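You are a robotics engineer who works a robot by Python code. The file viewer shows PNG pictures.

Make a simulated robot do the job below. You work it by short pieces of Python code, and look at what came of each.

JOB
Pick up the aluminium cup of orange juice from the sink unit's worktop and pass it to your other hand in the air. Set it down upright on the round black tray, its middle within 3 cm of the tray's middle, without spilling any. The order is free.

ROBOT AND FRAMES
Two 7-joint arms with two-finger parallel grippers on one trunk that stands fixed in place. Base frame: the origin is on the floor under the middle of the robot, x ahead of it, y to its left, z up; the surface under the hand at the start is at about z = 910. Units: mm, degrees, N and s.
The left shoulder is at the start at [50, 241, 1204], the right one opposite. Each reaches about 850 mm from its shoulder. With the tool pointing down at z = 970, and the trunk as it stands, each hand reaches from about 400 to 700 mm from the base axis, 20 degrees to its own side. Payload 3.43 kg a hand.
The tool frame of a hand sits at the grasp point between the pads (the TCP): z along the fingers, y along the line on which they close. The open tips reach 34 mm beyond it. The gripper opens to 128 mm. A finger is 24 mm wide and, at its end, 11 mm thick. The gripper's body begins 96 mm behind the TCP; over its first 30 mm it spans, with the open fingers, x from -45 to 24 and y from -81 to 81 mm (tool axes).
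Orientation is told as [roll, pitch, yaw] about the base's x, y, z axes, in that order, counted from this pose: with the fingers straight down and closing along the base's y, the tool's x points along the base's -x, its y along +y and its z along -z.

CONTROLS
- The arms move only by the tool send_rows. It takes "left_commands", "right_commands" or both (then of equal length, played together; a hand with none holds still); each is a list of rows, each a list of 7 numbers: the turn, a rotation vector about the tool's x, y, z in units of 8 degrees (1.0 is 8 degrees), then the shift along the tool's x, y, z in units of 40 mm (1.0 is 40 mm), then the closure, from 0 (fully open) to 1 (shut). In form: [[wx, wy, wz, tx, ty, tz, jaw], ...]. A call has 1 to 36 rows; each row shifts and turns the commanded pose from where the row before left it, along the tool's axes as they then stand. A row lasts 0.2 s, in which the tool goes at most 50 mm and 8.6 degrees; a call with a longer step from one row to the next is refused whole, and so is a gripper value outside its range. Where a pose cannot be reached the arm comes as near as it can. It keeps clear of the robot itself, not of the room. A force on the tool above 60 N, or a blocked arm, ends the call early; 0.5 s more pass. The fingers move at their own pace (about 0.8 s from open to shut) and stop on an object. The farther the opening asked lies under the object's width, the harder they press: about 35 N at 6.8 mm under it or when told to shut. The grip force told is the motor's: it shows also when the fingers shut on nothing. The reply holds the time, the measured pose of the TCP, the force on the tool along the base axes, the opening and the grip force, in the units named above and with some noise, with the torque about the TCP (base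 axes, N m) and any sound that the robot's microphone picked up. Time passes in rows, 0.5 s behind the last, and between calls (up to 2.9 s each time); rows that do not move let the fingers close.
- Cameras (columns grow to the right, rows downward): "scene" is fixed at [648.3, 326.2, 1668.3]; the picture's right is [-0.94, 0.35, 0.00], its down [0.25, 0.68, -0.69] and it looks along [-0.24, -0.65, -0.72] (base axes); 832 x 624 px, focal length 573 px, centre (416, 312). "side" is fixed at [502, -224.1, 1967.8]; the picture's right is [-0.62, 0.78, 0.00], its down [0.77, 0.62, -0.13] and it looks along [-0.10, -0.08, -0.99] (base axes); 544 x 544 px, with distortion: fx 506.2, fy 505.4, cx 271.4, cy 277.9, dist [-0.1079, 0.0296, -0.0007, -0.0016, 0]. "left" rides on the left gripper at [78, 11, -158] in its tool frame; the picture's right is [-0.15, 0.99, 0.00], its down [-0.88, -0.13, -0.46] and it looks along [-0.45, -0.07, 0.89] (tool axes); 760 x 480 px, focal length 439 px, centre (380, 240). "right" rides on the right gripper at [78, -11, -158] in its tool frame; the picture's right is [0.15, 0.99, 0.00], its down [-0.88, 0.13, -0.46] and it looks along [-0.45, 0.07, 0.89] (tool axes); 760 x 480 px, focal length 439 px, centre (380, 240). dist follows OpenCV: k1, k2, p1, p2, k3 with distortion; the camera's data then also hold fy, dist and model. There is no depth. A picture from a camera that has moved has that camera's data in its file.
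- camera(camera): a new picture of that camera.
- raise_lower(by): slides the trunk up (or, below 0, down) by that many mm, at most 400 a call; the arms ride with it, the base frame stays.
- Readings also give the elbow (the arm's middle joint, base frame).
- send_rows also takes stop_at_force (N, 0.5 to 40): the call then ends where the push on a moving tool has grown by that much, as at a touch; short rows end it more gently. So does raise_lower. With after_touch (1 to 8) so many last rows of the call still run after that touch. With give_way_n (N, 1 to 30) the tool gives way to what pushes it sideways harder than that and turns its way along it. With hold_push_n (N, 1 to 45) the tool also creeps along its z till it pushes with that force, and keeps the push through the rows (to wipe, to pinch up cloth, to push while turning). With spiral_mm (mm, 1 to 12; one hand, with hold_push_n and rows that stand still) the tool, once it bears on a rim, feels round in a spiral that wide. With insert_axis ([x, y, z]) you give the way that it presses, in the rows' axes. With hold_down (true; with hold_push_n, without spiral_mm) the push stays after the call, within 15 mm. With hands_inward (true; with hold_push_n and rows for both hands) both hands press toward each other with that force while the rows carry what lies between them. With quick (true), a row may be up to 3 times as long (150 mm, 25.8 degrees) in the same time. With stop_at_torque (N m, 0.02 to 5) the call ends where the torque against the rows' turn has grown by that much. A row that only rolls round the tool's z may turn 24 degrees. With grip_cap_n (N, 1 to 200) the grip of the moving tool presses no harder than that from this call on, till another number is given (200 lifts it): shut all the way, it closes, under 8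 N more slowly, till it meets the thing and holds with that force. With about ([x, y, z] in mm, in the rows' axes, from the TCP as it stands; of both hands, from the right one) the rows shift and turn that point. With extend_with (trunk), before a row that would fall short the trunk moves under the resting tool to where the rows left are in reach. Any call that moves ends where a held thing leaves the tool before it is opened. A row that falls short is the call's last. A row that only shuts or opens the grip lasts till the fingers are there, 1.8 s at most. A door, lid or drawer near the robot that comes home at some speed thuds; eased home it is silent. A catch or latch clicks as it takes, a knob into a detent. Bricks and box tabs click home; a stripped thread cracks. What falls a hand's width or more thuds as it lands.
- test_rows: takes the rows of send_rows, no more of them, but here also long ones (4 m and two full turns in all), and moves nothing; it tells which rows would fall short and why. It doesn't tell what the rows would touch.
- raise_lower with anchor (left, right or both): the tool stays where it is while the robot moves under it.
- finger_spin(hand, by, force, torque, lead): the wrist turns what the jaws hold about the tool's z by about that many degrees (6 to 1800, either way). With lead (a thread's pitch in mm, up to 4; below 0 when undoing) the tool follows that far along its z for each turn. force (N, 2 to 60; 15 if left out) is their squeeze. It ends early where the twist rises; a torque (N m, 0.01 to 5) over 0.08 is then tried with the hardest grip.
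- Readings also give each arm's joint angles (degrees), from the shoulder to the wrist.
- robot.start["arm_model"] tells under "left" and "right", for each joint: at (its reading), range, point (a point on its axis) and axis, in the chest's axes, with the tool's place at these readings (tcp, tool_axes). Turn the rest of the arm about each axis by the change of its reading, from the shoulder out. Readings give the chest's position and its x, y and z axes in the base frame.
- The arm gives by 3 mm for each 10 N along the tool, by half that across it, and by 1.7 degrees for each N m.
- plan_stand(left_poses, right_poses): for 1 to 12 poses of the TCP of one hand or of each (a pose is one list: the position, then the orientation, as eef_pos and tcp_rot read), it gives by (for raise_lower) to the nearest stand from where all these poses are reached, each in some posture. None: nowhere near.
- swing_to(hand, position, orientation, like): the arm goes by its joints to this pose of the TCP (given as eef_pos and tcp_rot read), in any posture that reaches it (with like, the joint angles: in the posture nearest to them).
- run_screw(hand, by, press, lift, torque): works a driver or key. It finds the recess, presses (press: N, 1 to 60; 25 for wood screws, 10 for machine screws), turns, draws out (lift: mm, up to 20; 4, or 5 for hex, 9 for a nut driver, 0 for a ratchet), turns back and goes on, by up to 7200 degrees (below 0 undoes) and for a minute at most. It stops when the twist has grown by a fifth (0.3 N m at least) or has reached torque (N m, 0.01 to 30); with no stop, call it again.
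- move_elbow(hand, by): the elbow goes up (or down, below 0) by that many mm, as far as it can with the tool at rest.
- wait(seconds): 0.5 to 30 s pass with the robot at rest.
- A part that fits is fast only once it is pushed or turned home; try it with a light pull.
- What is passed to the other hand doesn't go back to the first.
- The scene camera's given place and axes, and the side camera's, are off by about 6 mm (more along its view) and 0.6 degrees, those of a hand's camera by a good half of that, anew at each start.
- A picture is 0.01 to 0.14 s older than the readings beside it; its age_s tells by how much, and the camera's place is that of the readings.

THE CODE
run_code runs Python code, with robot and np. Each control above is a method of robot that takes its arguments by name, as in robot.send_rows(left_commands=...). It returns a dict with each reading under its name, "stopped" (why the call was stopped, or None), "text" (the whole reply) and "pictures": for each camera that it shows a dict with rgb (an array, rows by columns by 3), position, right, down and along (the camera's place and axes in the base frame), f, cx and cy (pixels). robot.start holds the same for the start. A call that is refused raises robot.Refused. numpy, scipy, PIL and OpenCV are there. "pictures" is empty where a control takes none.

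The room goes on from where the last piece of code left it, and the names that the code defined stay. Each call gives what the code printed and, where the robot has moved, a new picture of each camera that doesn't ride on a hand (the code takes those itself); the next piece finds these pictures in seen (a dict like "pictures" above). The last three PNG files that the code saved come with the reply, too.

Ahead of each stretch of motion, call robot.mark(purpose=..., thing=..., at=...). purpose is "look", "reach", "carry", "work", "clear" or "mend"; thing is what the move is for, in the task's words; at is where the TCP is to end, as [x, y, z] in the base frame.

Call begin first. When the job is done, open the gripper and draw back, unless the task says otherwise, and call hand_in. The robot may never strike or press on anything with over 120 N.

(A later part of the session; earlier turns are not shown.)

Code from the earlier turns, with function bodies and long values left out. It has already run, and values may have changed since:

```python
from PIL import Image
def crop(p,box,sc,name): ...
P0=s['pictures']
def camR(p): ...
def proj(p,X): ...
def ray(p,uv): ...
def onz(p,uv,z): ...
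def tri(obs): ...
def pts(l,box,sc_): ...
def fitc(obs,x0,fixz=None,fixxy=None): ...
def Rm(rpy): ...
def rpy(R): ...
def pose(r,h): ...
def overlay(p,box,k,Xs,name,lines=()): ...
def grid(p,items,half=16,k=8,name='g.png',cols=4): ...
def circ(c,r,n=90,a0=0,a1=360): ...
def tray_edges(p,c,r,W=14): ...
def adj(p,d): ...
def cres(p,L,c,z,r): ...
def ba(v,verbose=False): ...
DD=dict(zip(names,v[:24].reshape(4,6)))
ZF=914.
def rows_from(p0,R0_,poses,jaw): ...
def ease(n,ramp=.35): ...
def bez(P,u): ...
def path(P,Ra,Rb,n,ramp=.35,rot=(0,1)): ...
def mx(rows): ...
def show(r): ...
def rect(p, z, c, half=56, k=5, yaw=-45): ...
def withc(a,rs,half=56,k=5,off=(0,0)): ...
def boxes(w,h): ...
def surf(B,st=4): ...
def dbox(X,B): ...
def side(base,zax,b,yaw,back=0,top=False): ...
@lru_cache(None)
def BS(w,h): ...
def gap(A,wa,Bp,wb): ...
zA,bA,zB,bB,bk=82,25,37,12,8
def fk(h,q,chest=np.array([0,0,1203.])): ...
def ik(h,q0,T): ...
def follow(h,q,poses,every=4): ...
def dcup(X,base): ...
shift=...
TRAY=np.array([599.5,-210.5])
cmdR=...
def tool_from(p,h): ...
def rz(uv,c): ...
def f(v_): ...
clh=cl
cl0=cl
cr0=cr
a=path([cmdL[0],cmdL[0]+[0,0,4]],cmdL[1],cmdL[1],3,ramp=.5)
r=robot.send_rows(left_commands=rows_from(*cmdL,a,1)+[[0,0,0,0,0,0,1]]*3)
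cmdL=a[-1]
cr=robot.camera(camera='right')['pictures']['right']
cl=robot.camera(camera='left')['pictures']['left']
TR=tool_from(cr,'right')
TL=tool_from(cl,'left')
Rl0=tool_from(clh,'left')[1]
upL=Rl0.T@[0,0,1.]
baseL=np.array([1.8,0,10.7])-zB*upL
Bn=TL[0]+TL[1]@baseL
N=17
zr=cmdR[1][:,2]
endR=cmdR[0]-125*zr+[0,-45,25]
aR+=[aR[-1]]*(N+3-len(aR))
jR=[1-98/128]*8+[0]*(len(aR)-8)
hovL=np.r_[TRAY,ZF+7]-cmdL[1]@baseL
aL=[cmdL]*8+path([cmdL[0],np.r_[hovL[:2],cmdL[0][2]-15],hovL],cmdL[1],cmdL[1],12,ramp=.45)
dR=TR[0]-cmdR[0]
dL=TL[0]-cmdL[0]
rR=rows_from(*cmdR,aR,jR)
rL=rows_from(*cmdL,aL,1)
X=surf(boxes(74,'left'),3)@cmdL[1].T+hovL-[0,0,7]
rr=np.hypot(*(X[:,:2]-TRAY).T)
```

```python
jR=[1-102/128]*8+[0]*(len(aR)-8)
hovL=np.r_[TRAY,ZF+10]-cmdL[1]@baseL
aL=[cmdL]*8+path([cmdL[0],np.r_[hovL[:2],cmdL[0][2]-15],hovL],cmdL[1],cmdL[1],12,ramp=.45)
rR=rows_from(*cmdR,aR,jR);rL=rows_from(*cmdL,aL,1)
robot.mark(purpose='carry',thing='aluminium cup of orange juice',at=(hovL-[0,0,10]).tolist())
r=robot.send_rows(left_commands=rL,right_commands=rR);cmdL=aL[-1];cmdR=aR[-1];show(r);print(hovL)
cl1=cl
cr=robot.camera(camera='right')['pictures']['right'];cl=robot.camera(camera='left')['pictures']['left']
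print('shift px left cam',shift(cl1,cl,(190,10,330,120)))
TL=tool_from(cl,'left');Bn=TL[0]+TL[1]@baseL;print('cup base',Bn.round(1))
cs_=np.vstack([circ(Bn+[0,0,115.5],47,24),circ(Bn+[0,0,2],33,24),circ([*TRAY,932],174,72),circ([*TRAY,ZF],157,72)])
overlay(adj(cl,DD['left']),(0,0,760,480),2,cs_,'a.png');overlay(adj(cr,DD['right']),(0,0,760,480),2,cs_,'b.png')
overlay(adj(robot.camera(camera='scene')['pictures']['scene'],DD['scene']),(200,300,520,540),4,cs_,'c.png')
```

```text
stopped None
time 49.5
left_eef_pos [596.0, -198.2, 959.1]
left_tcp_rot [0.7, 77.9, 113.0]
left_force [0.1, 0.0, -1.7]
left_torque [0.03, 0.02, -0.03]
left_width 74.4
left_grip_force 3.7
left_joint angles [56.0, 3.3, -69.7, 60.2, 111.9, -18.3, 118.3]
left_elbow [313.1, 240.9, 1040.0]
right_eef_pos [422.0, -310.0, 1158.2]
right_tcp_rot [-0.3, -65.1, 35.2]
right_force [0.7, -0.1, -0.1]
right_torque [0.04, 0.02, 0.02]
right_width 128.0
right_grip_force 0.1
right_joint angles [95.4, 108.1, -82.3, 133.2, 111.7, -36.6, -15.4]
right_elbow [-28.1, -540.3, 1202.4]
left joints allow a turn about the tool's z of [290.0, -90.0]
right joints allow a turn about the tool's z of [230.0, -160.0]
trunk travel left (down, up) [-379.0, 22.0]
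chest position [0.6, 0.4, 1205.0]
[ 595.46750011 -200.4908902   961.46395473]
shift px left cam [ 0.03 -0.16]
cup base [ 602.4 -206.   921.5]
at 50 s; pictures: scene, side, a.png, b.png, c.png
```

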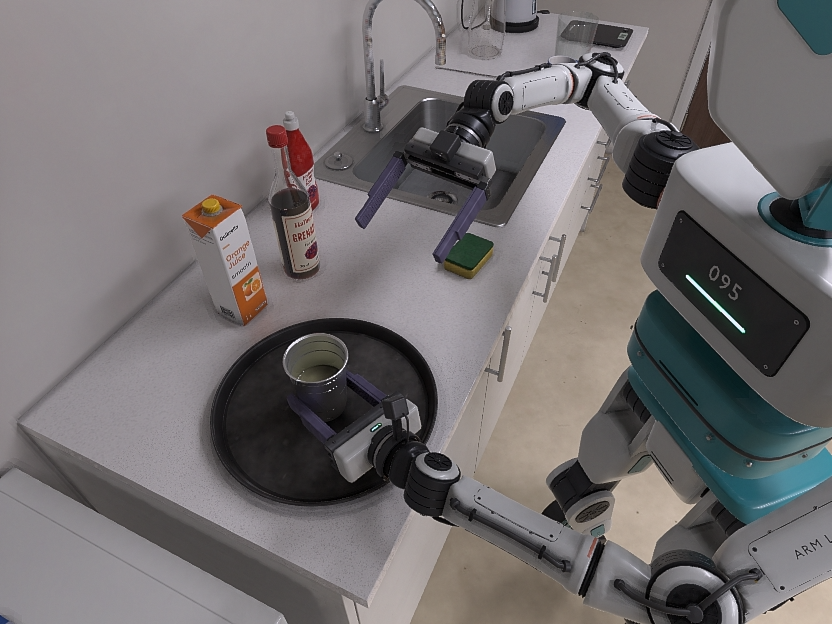

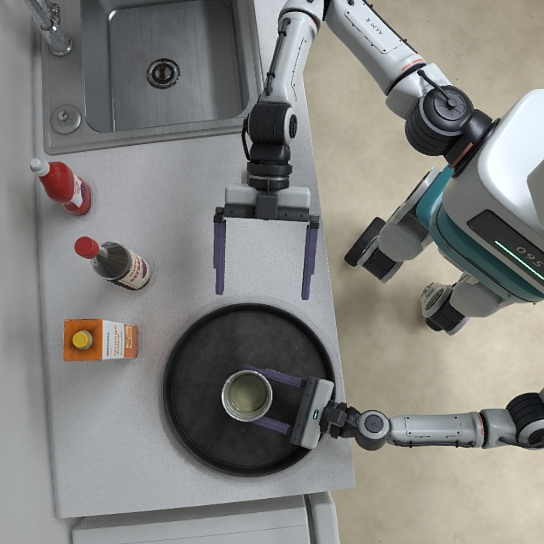

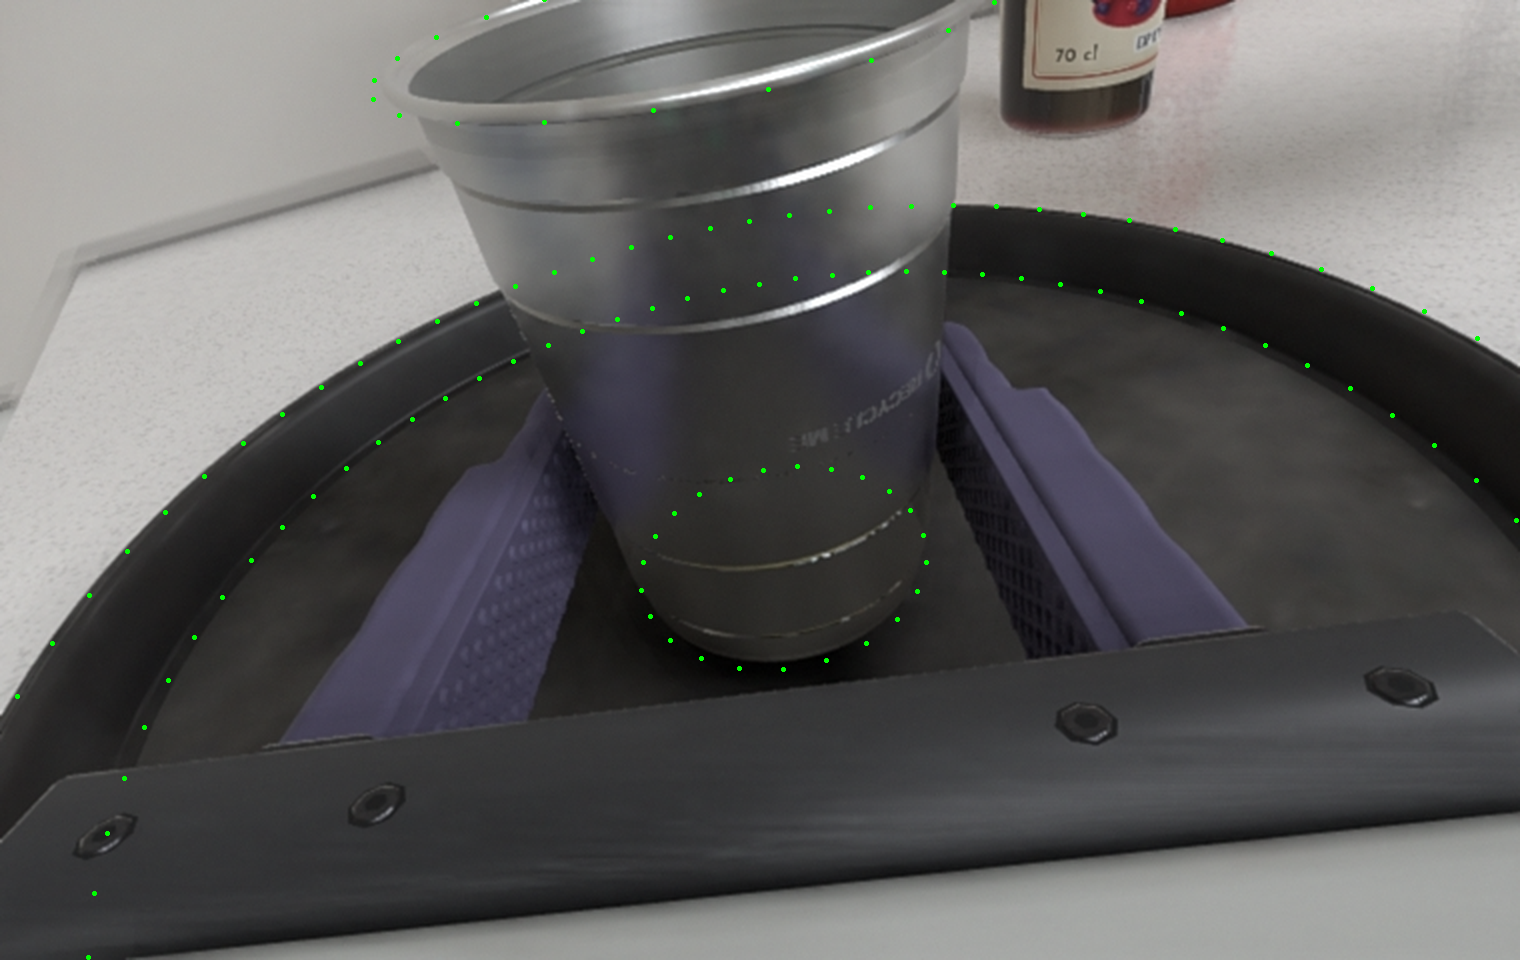

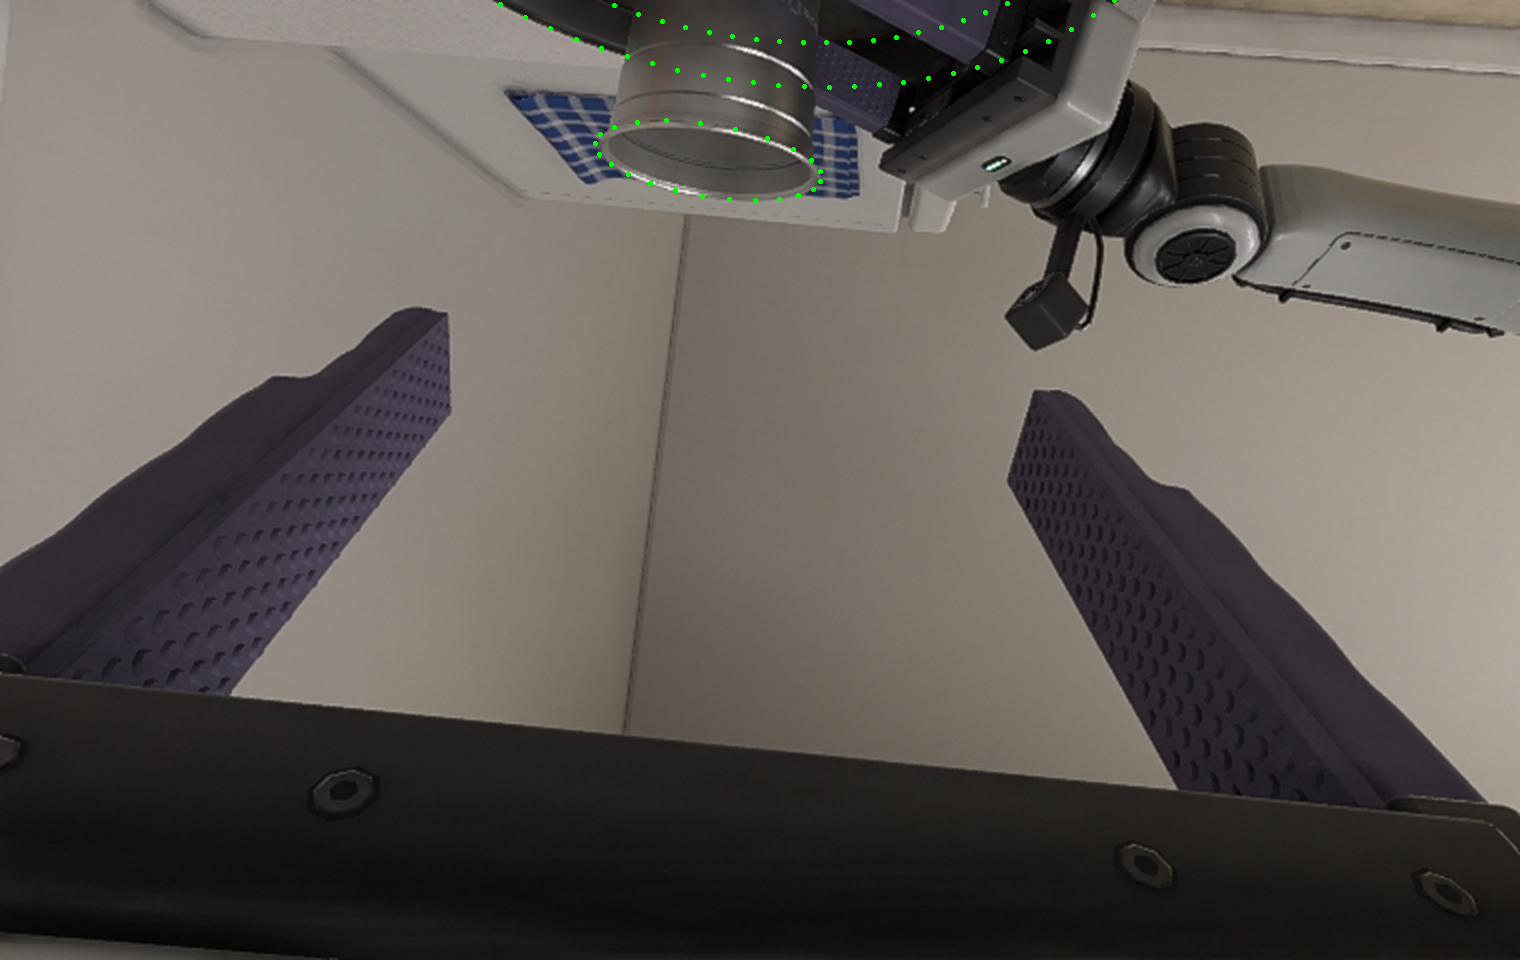

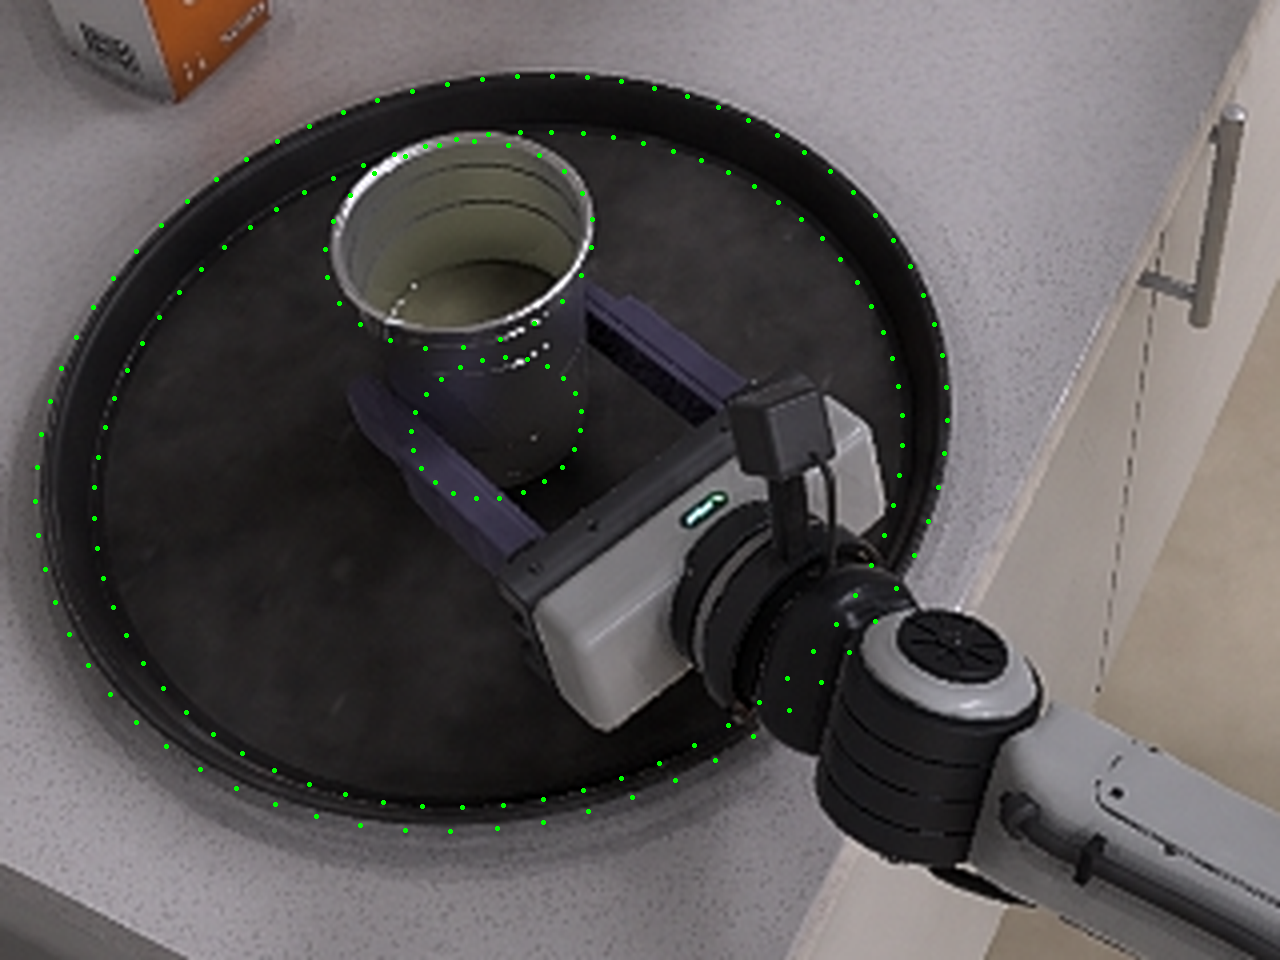

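```python
steps=[np.array([-.8,-1.2,-1.2]),np.array([-.8,-1.2,-1.5]),np.array([-.4,-.8,-1.3])]+[np.array([0,0,-.9])]*11
P=cmdL[0]+np.cumsum(steps,0);a=[(x,cmdL[1]) for x in P]
r=robot.send_rows(left_commands=rows_from(*cmdL,a,1),stop_at_force=1.8);show(r)
cl2=cl;cl=robot.camera(camera='left')['pictures']['left']
print('shift px left cam',shift(cl2,cl,(190,10,330,120)))
TL=tool_from(cl,'left');Bn=TL[0]+TL[1]@baseL;print('cup base',Bn.round(1))
r2=robot.wait(seconds=0.5);print(r2['left_mean force'],r2['left_torque'],r2['left_eef_pos'],r2['left_width'],r2['left_grip_force'])
Image.fromarray(cl['rgb']).resize((1520,960),Image.LANCZOS).save('a.png')
```

```text
stopped stopped in row 12 (left hand): the force on the tool changed by as much as was asked; the commanded pose now lies on the row's line, as far along as the tool got
time 52.4
left_eef_pos [594.3, -200.9, 951.4]
left_tcp_rot [0.7, 78.0, 113.0]
left_force [0.5, 0.0, 0.2]
left_torque [0.02, 0.0, 0.03]
left_width 74.4
left_grip_force 3.7
left_joint angles [54.5, 2.3, -68.5, 59.0, 112.0, -18.6, 116.0]
left_elbow [305.6, 234.5, 1027.9]
right_eef_pos [421.8, -310.0, 1158.2]
right_tcp_rot [-0.3, -65.1, 35.2]
right_force [-0.7, 0.1, -0.5]
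right_torque [-0.02, -0.03, 0.0]
right_width 128.0
right_grip_force 0.1
right_joint angles [95.4, 108.1, -82.3, 133.2, 111.7, -36.6, -15.4]
right_elbow [-28.1, -540.3, 1202.4]
left joints allow a turn about the tool's z of [290.0, -90.0]
trunk travel left (down, up) [-377.0, 24.0]
chest position [0.3, 0.4, 1205.0]
stopped in row 12 (left hand) the force on the tool changed by as much as was asked; the commanded pose now lies on the row's line, as far along as the tool got
shift px left cam [ 0.34 -1.4 ]
cup base [ 600.4 -208.8  913.6]
[-0.37, 0.03, 0.3] [-0.05, -0.01, -0.02] [594.2, -201.0, 951.4] 74.4 3.5
at 53 s; pictures: scene, side, a.png
```

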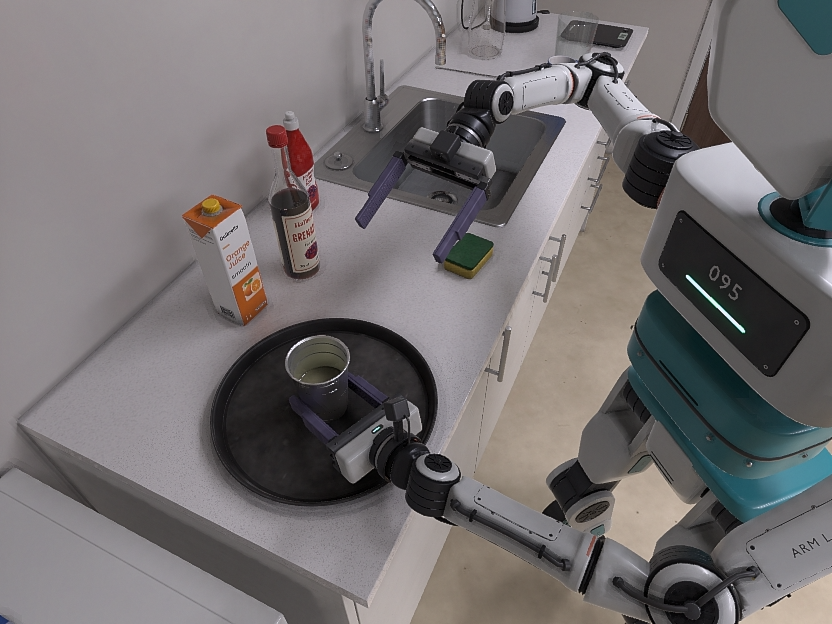

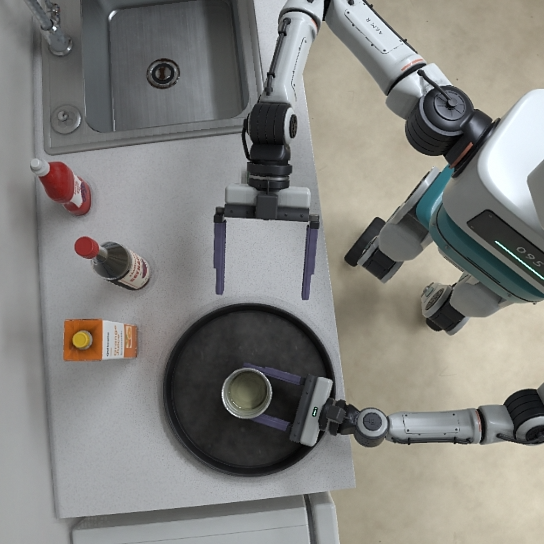

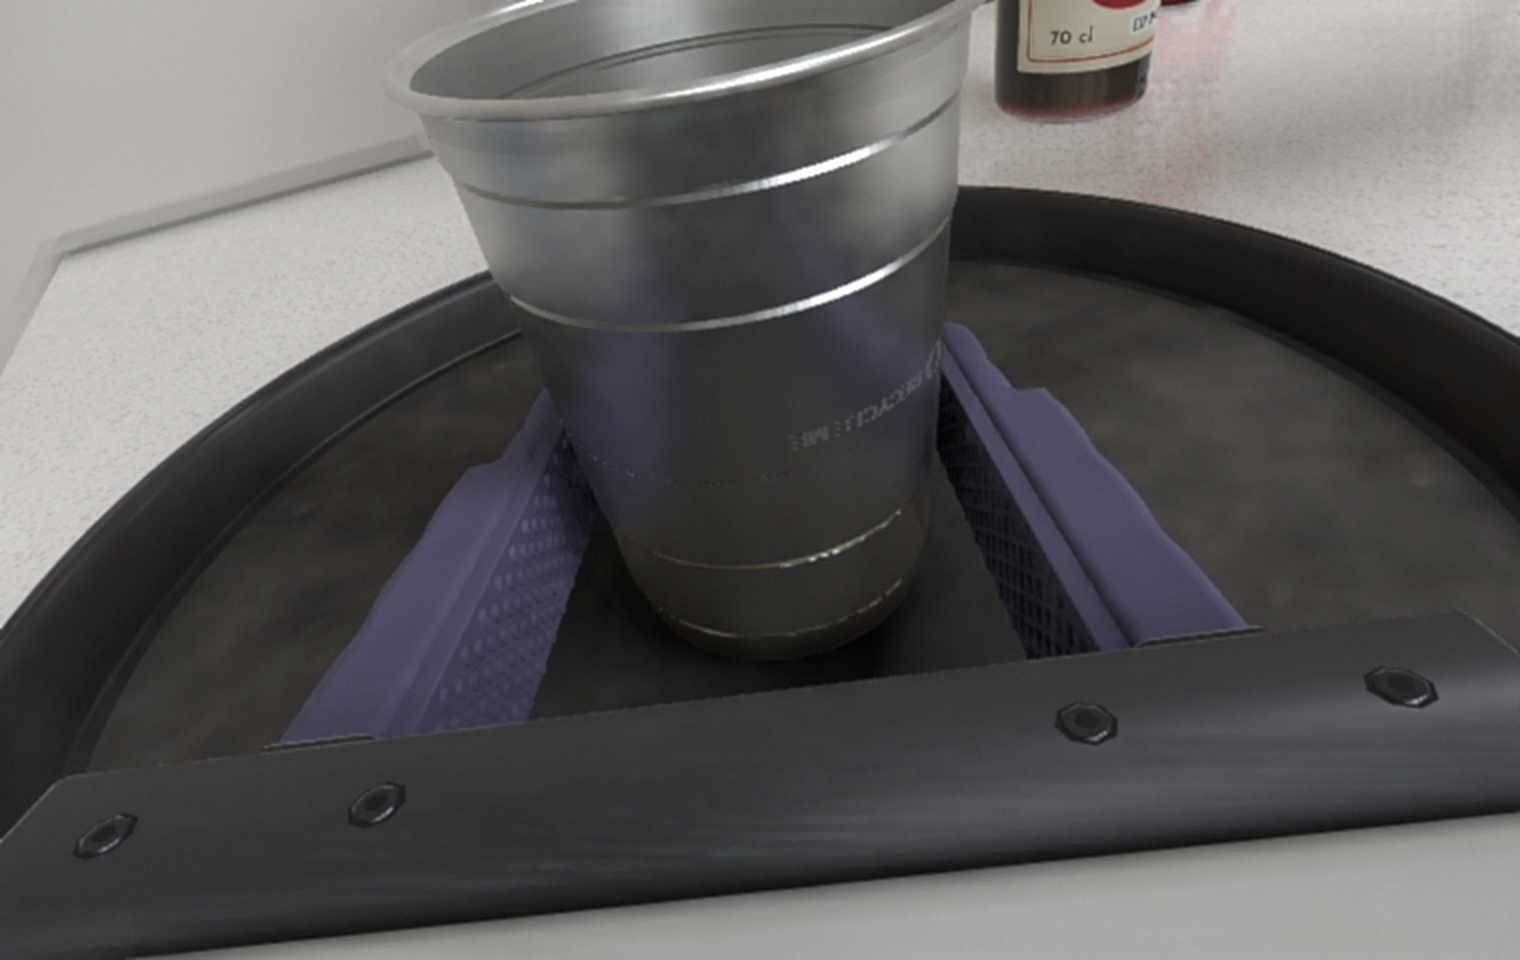

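```python
p,R=pose(r2,'left');cmdL=(p,cmdL[1])
hdL=cmdL[1][:,2]*[1,1,0];hdL/=np.linalg.norm(hdL)
endL=p-165*hdL+[-15,0,115]
a=path([p,p-45*hdL+[0,0,35],endL],cmdL[1],cmdL[1],10,ramp=.45)
rows=[[0,0,0,0,0,0,0]]+rows_from(*cmdL,a,0)
Bn=np.r_[Bn[:2],ZF]
print([round(dcup(surf(boxes(128,'left'),4)@T[1].T+T[0],Bn)) for T in a],mx(rows))
t=robot.test_rows(left_commands=rows);print(t['text'])
if t['text'].startswith('every'):
    robot.mark(purpose='clear',thing='aluminium cup of orange juice',at=endL.tolist())
    r=robot.send_rows(left_commands=rows);cmdL=a[-1];show(r)
    cl=robot.camera(camera='left')['pictures']['left']
    Image.fromarray(cl['rgb']).resize((1520,960),Image.LANCZOS).save('a.png')
    fsd=adj(robot.camera(camera='side')['pictures']['side'],DD['side']);fsc=adj(robot.camera(camera='scene')['pictures']['scene'],DD['scene'])
    crop(fsd,(155,295,345,485),5,'b.png');crop(fsc,(200,305,450,515),4,'c.png')
```

```text
[23, 23, 21, 23, 37, 57, 83, 101, 109, 111] (np.float64(0.0), np.float64(37.3), 11)
every row is in reach
stopped None
time 56.1
left_eef_pos [514.5, -49.6, 1066.6]
left_tcp_rot [0.8, 78.0, 113.0]
left_force [0.0, 0.5, 0.4]
left_torque [-0.02, 0.02, -0.02]
left_width 127.9
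left_grip_force 0.0
left_joint angles [85.4, 40.4, -100.6, 107.0, 106.8, -0.1, 155.9]
left_elbow [295.4, 424.6, 1183.9]
right_eef_pos [421.9, -310.0, 1158.3]
right_tcp_rot [-0.3, -65.1, 35.2]
right_force [-0.3, -0.3, -0.1]
right_torque [0.03, 0.03, -0.02]
right_width 128.0
right_grip_force 0.0
right_joint angles [95.4, 108.0, -82.1, 133.1, 111.8, -36.7, -15.4]
right_elbow [-28.9, -542.9, 1200.8]
left joints allow a turn about the tool's z of [360.0, -70.0]
trunk travel left (down, up) [-377.0, 24.0]
chest position [0.3, 0.8, 1203.9]
at 56 s; pictures: scene, side, a.png, b.png, c.png
```

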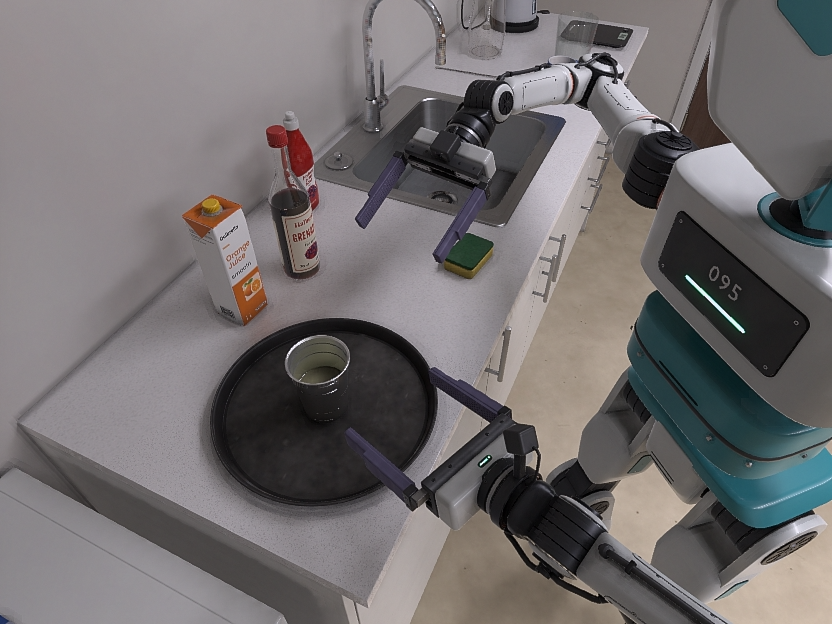

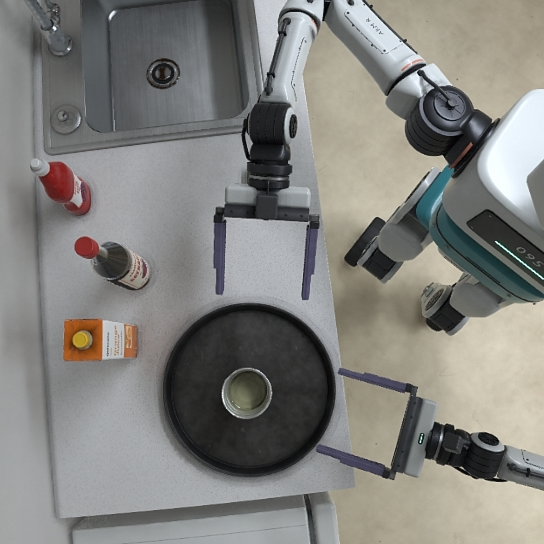

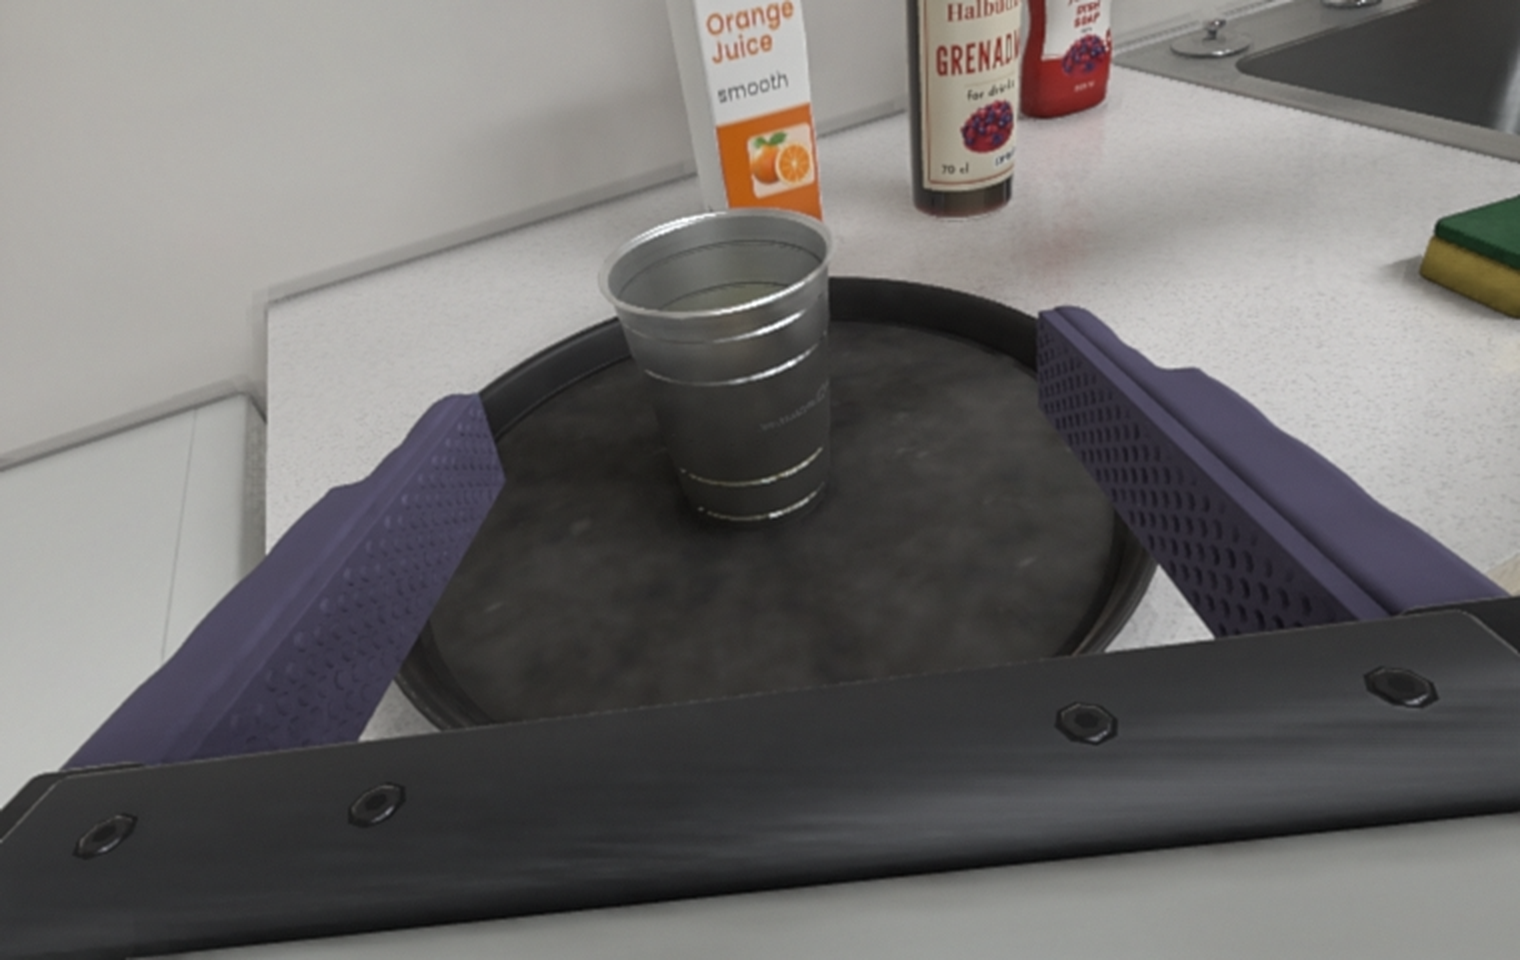

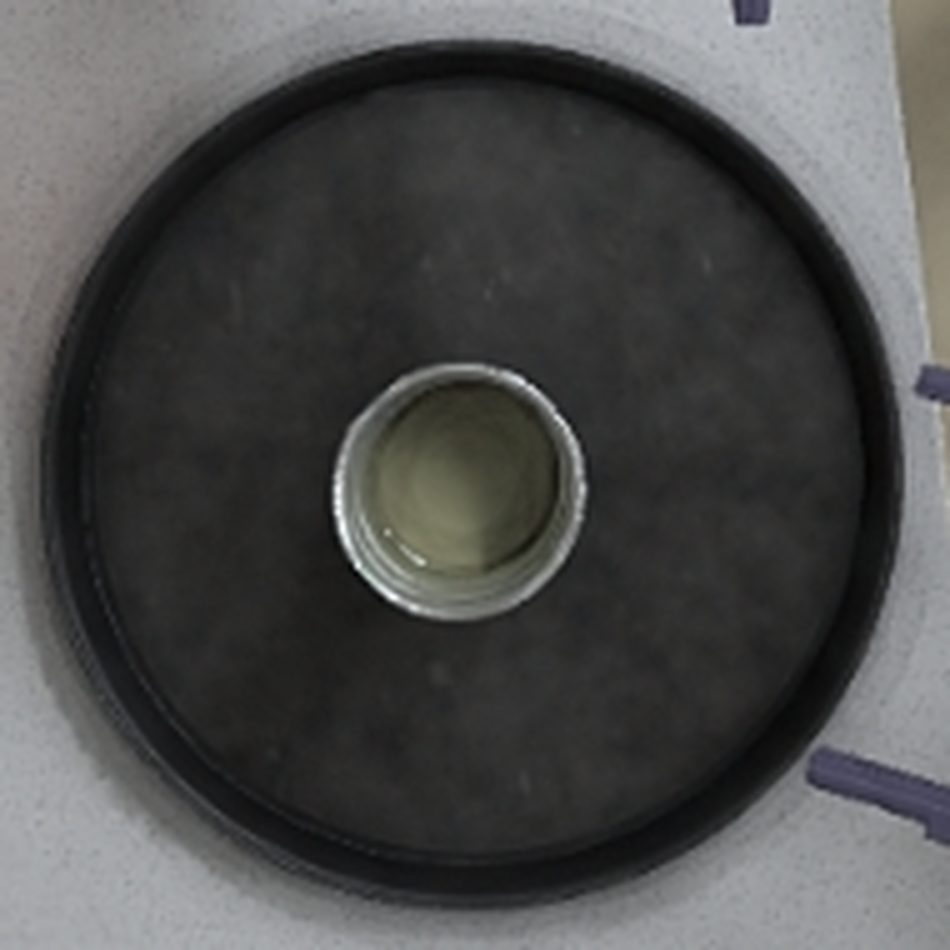

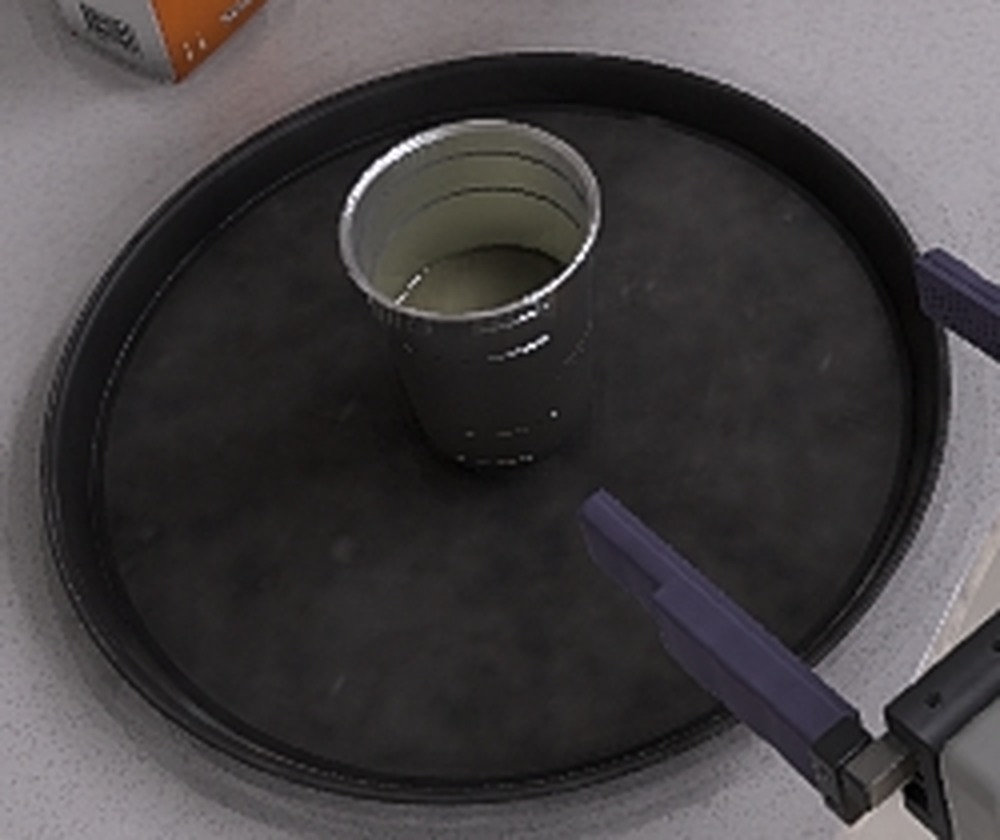

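```python
r_sd=pts([(465,362),(555,400),(587,485),(550,583),(458,621),(368,582),(333,492),(372,402)],(155,295),5)
r_sc=pts([(490,118),(570,145),(602,205),(565,280),(460,323),(370,298),(338,235),(385,158)],(200,305),4)
cf,res=fitc([(fsd,r_sd),(fsc,r_sc)],[600,-210,1030,46]);print('rim',cf,res)
tf,_=fitc([(fsd,tray_edges(fsd,[597,-212,932],174,7)),(fsc,tray_edges(fsc,[597,-212,932],174,7))],[597,-212,932,174]);print('tray',tf,'offset',np.hypot(*(cf[:2]-tf[:2])).round(1))
jj=pts([(430,267),(465,249),(500,244),(540,250),(565,262),(405,295)],(200,305),4)
print('juice',fitc([(fsc,jj)],[600,-210,970,37.3],fixxy=cf[:2]))
for z in(966,970,974): print(z,np.round([np.hypot(*(onz(fsc,uv,z)[:2]-cf[:2])) for uv in jj],1))
d=np.abs(fsc['rgb'].astype(int)-P0['scene']['rgb']).max(2);d2=np.abs(fsd['rgb'].astype(int)-P0['side']['rgb']).max(2)
im=Image.new('L',(832+544,624));im.paste(Image.fromarray(np.clip(d*4,0,255).astype(np.uint8)),(0,0));im.paste(Image.fromarray(np.clip(d2*4,0,255).astype(np.uint8)),(832,0));im.save('a.png')
```

```text
rim [ 596.9 -211.3 1030.6   46.5] [ 0.7  1.7 -0.1 -0.2 -0.4 -0.5 -0.6 -0.8  1.  -0.1 -0.8 -1.5  0.2  1.4
  1.3 -1.2]
tray [ 596.6 -211.8  932.6  173.8] offset 0.6
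juice (array([600. , 950.3, 969.7,  36.9]), array([ 0.3,  0.3, -0.3, -0.4,  0.1,  0.1]))
966 [39.8 40.2 39.6 38.9 38.8 38.8]
970 [36.9 36.9 36.3 36.3 36.8 36.8]
974 [34.2 33.6 33.1 33.7 35.  35. ]
at 56 s; pictures: a.png
```

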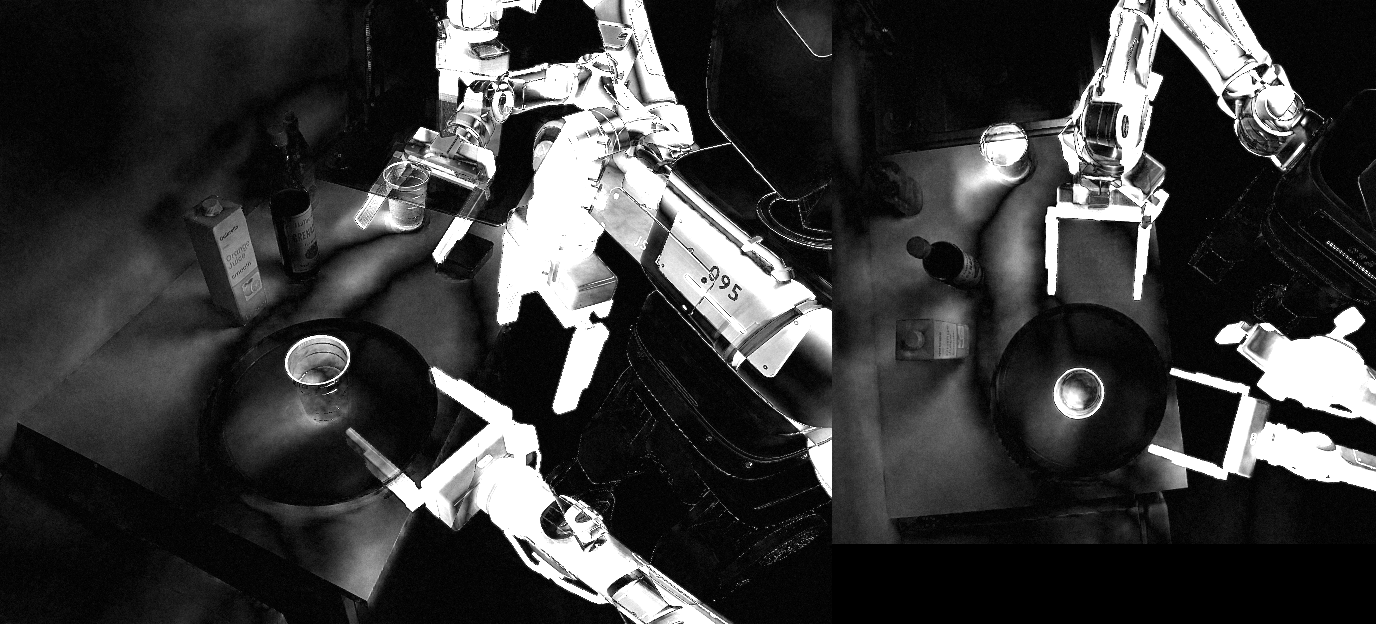

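Request:
hand_in()

```text
Handed in.
```

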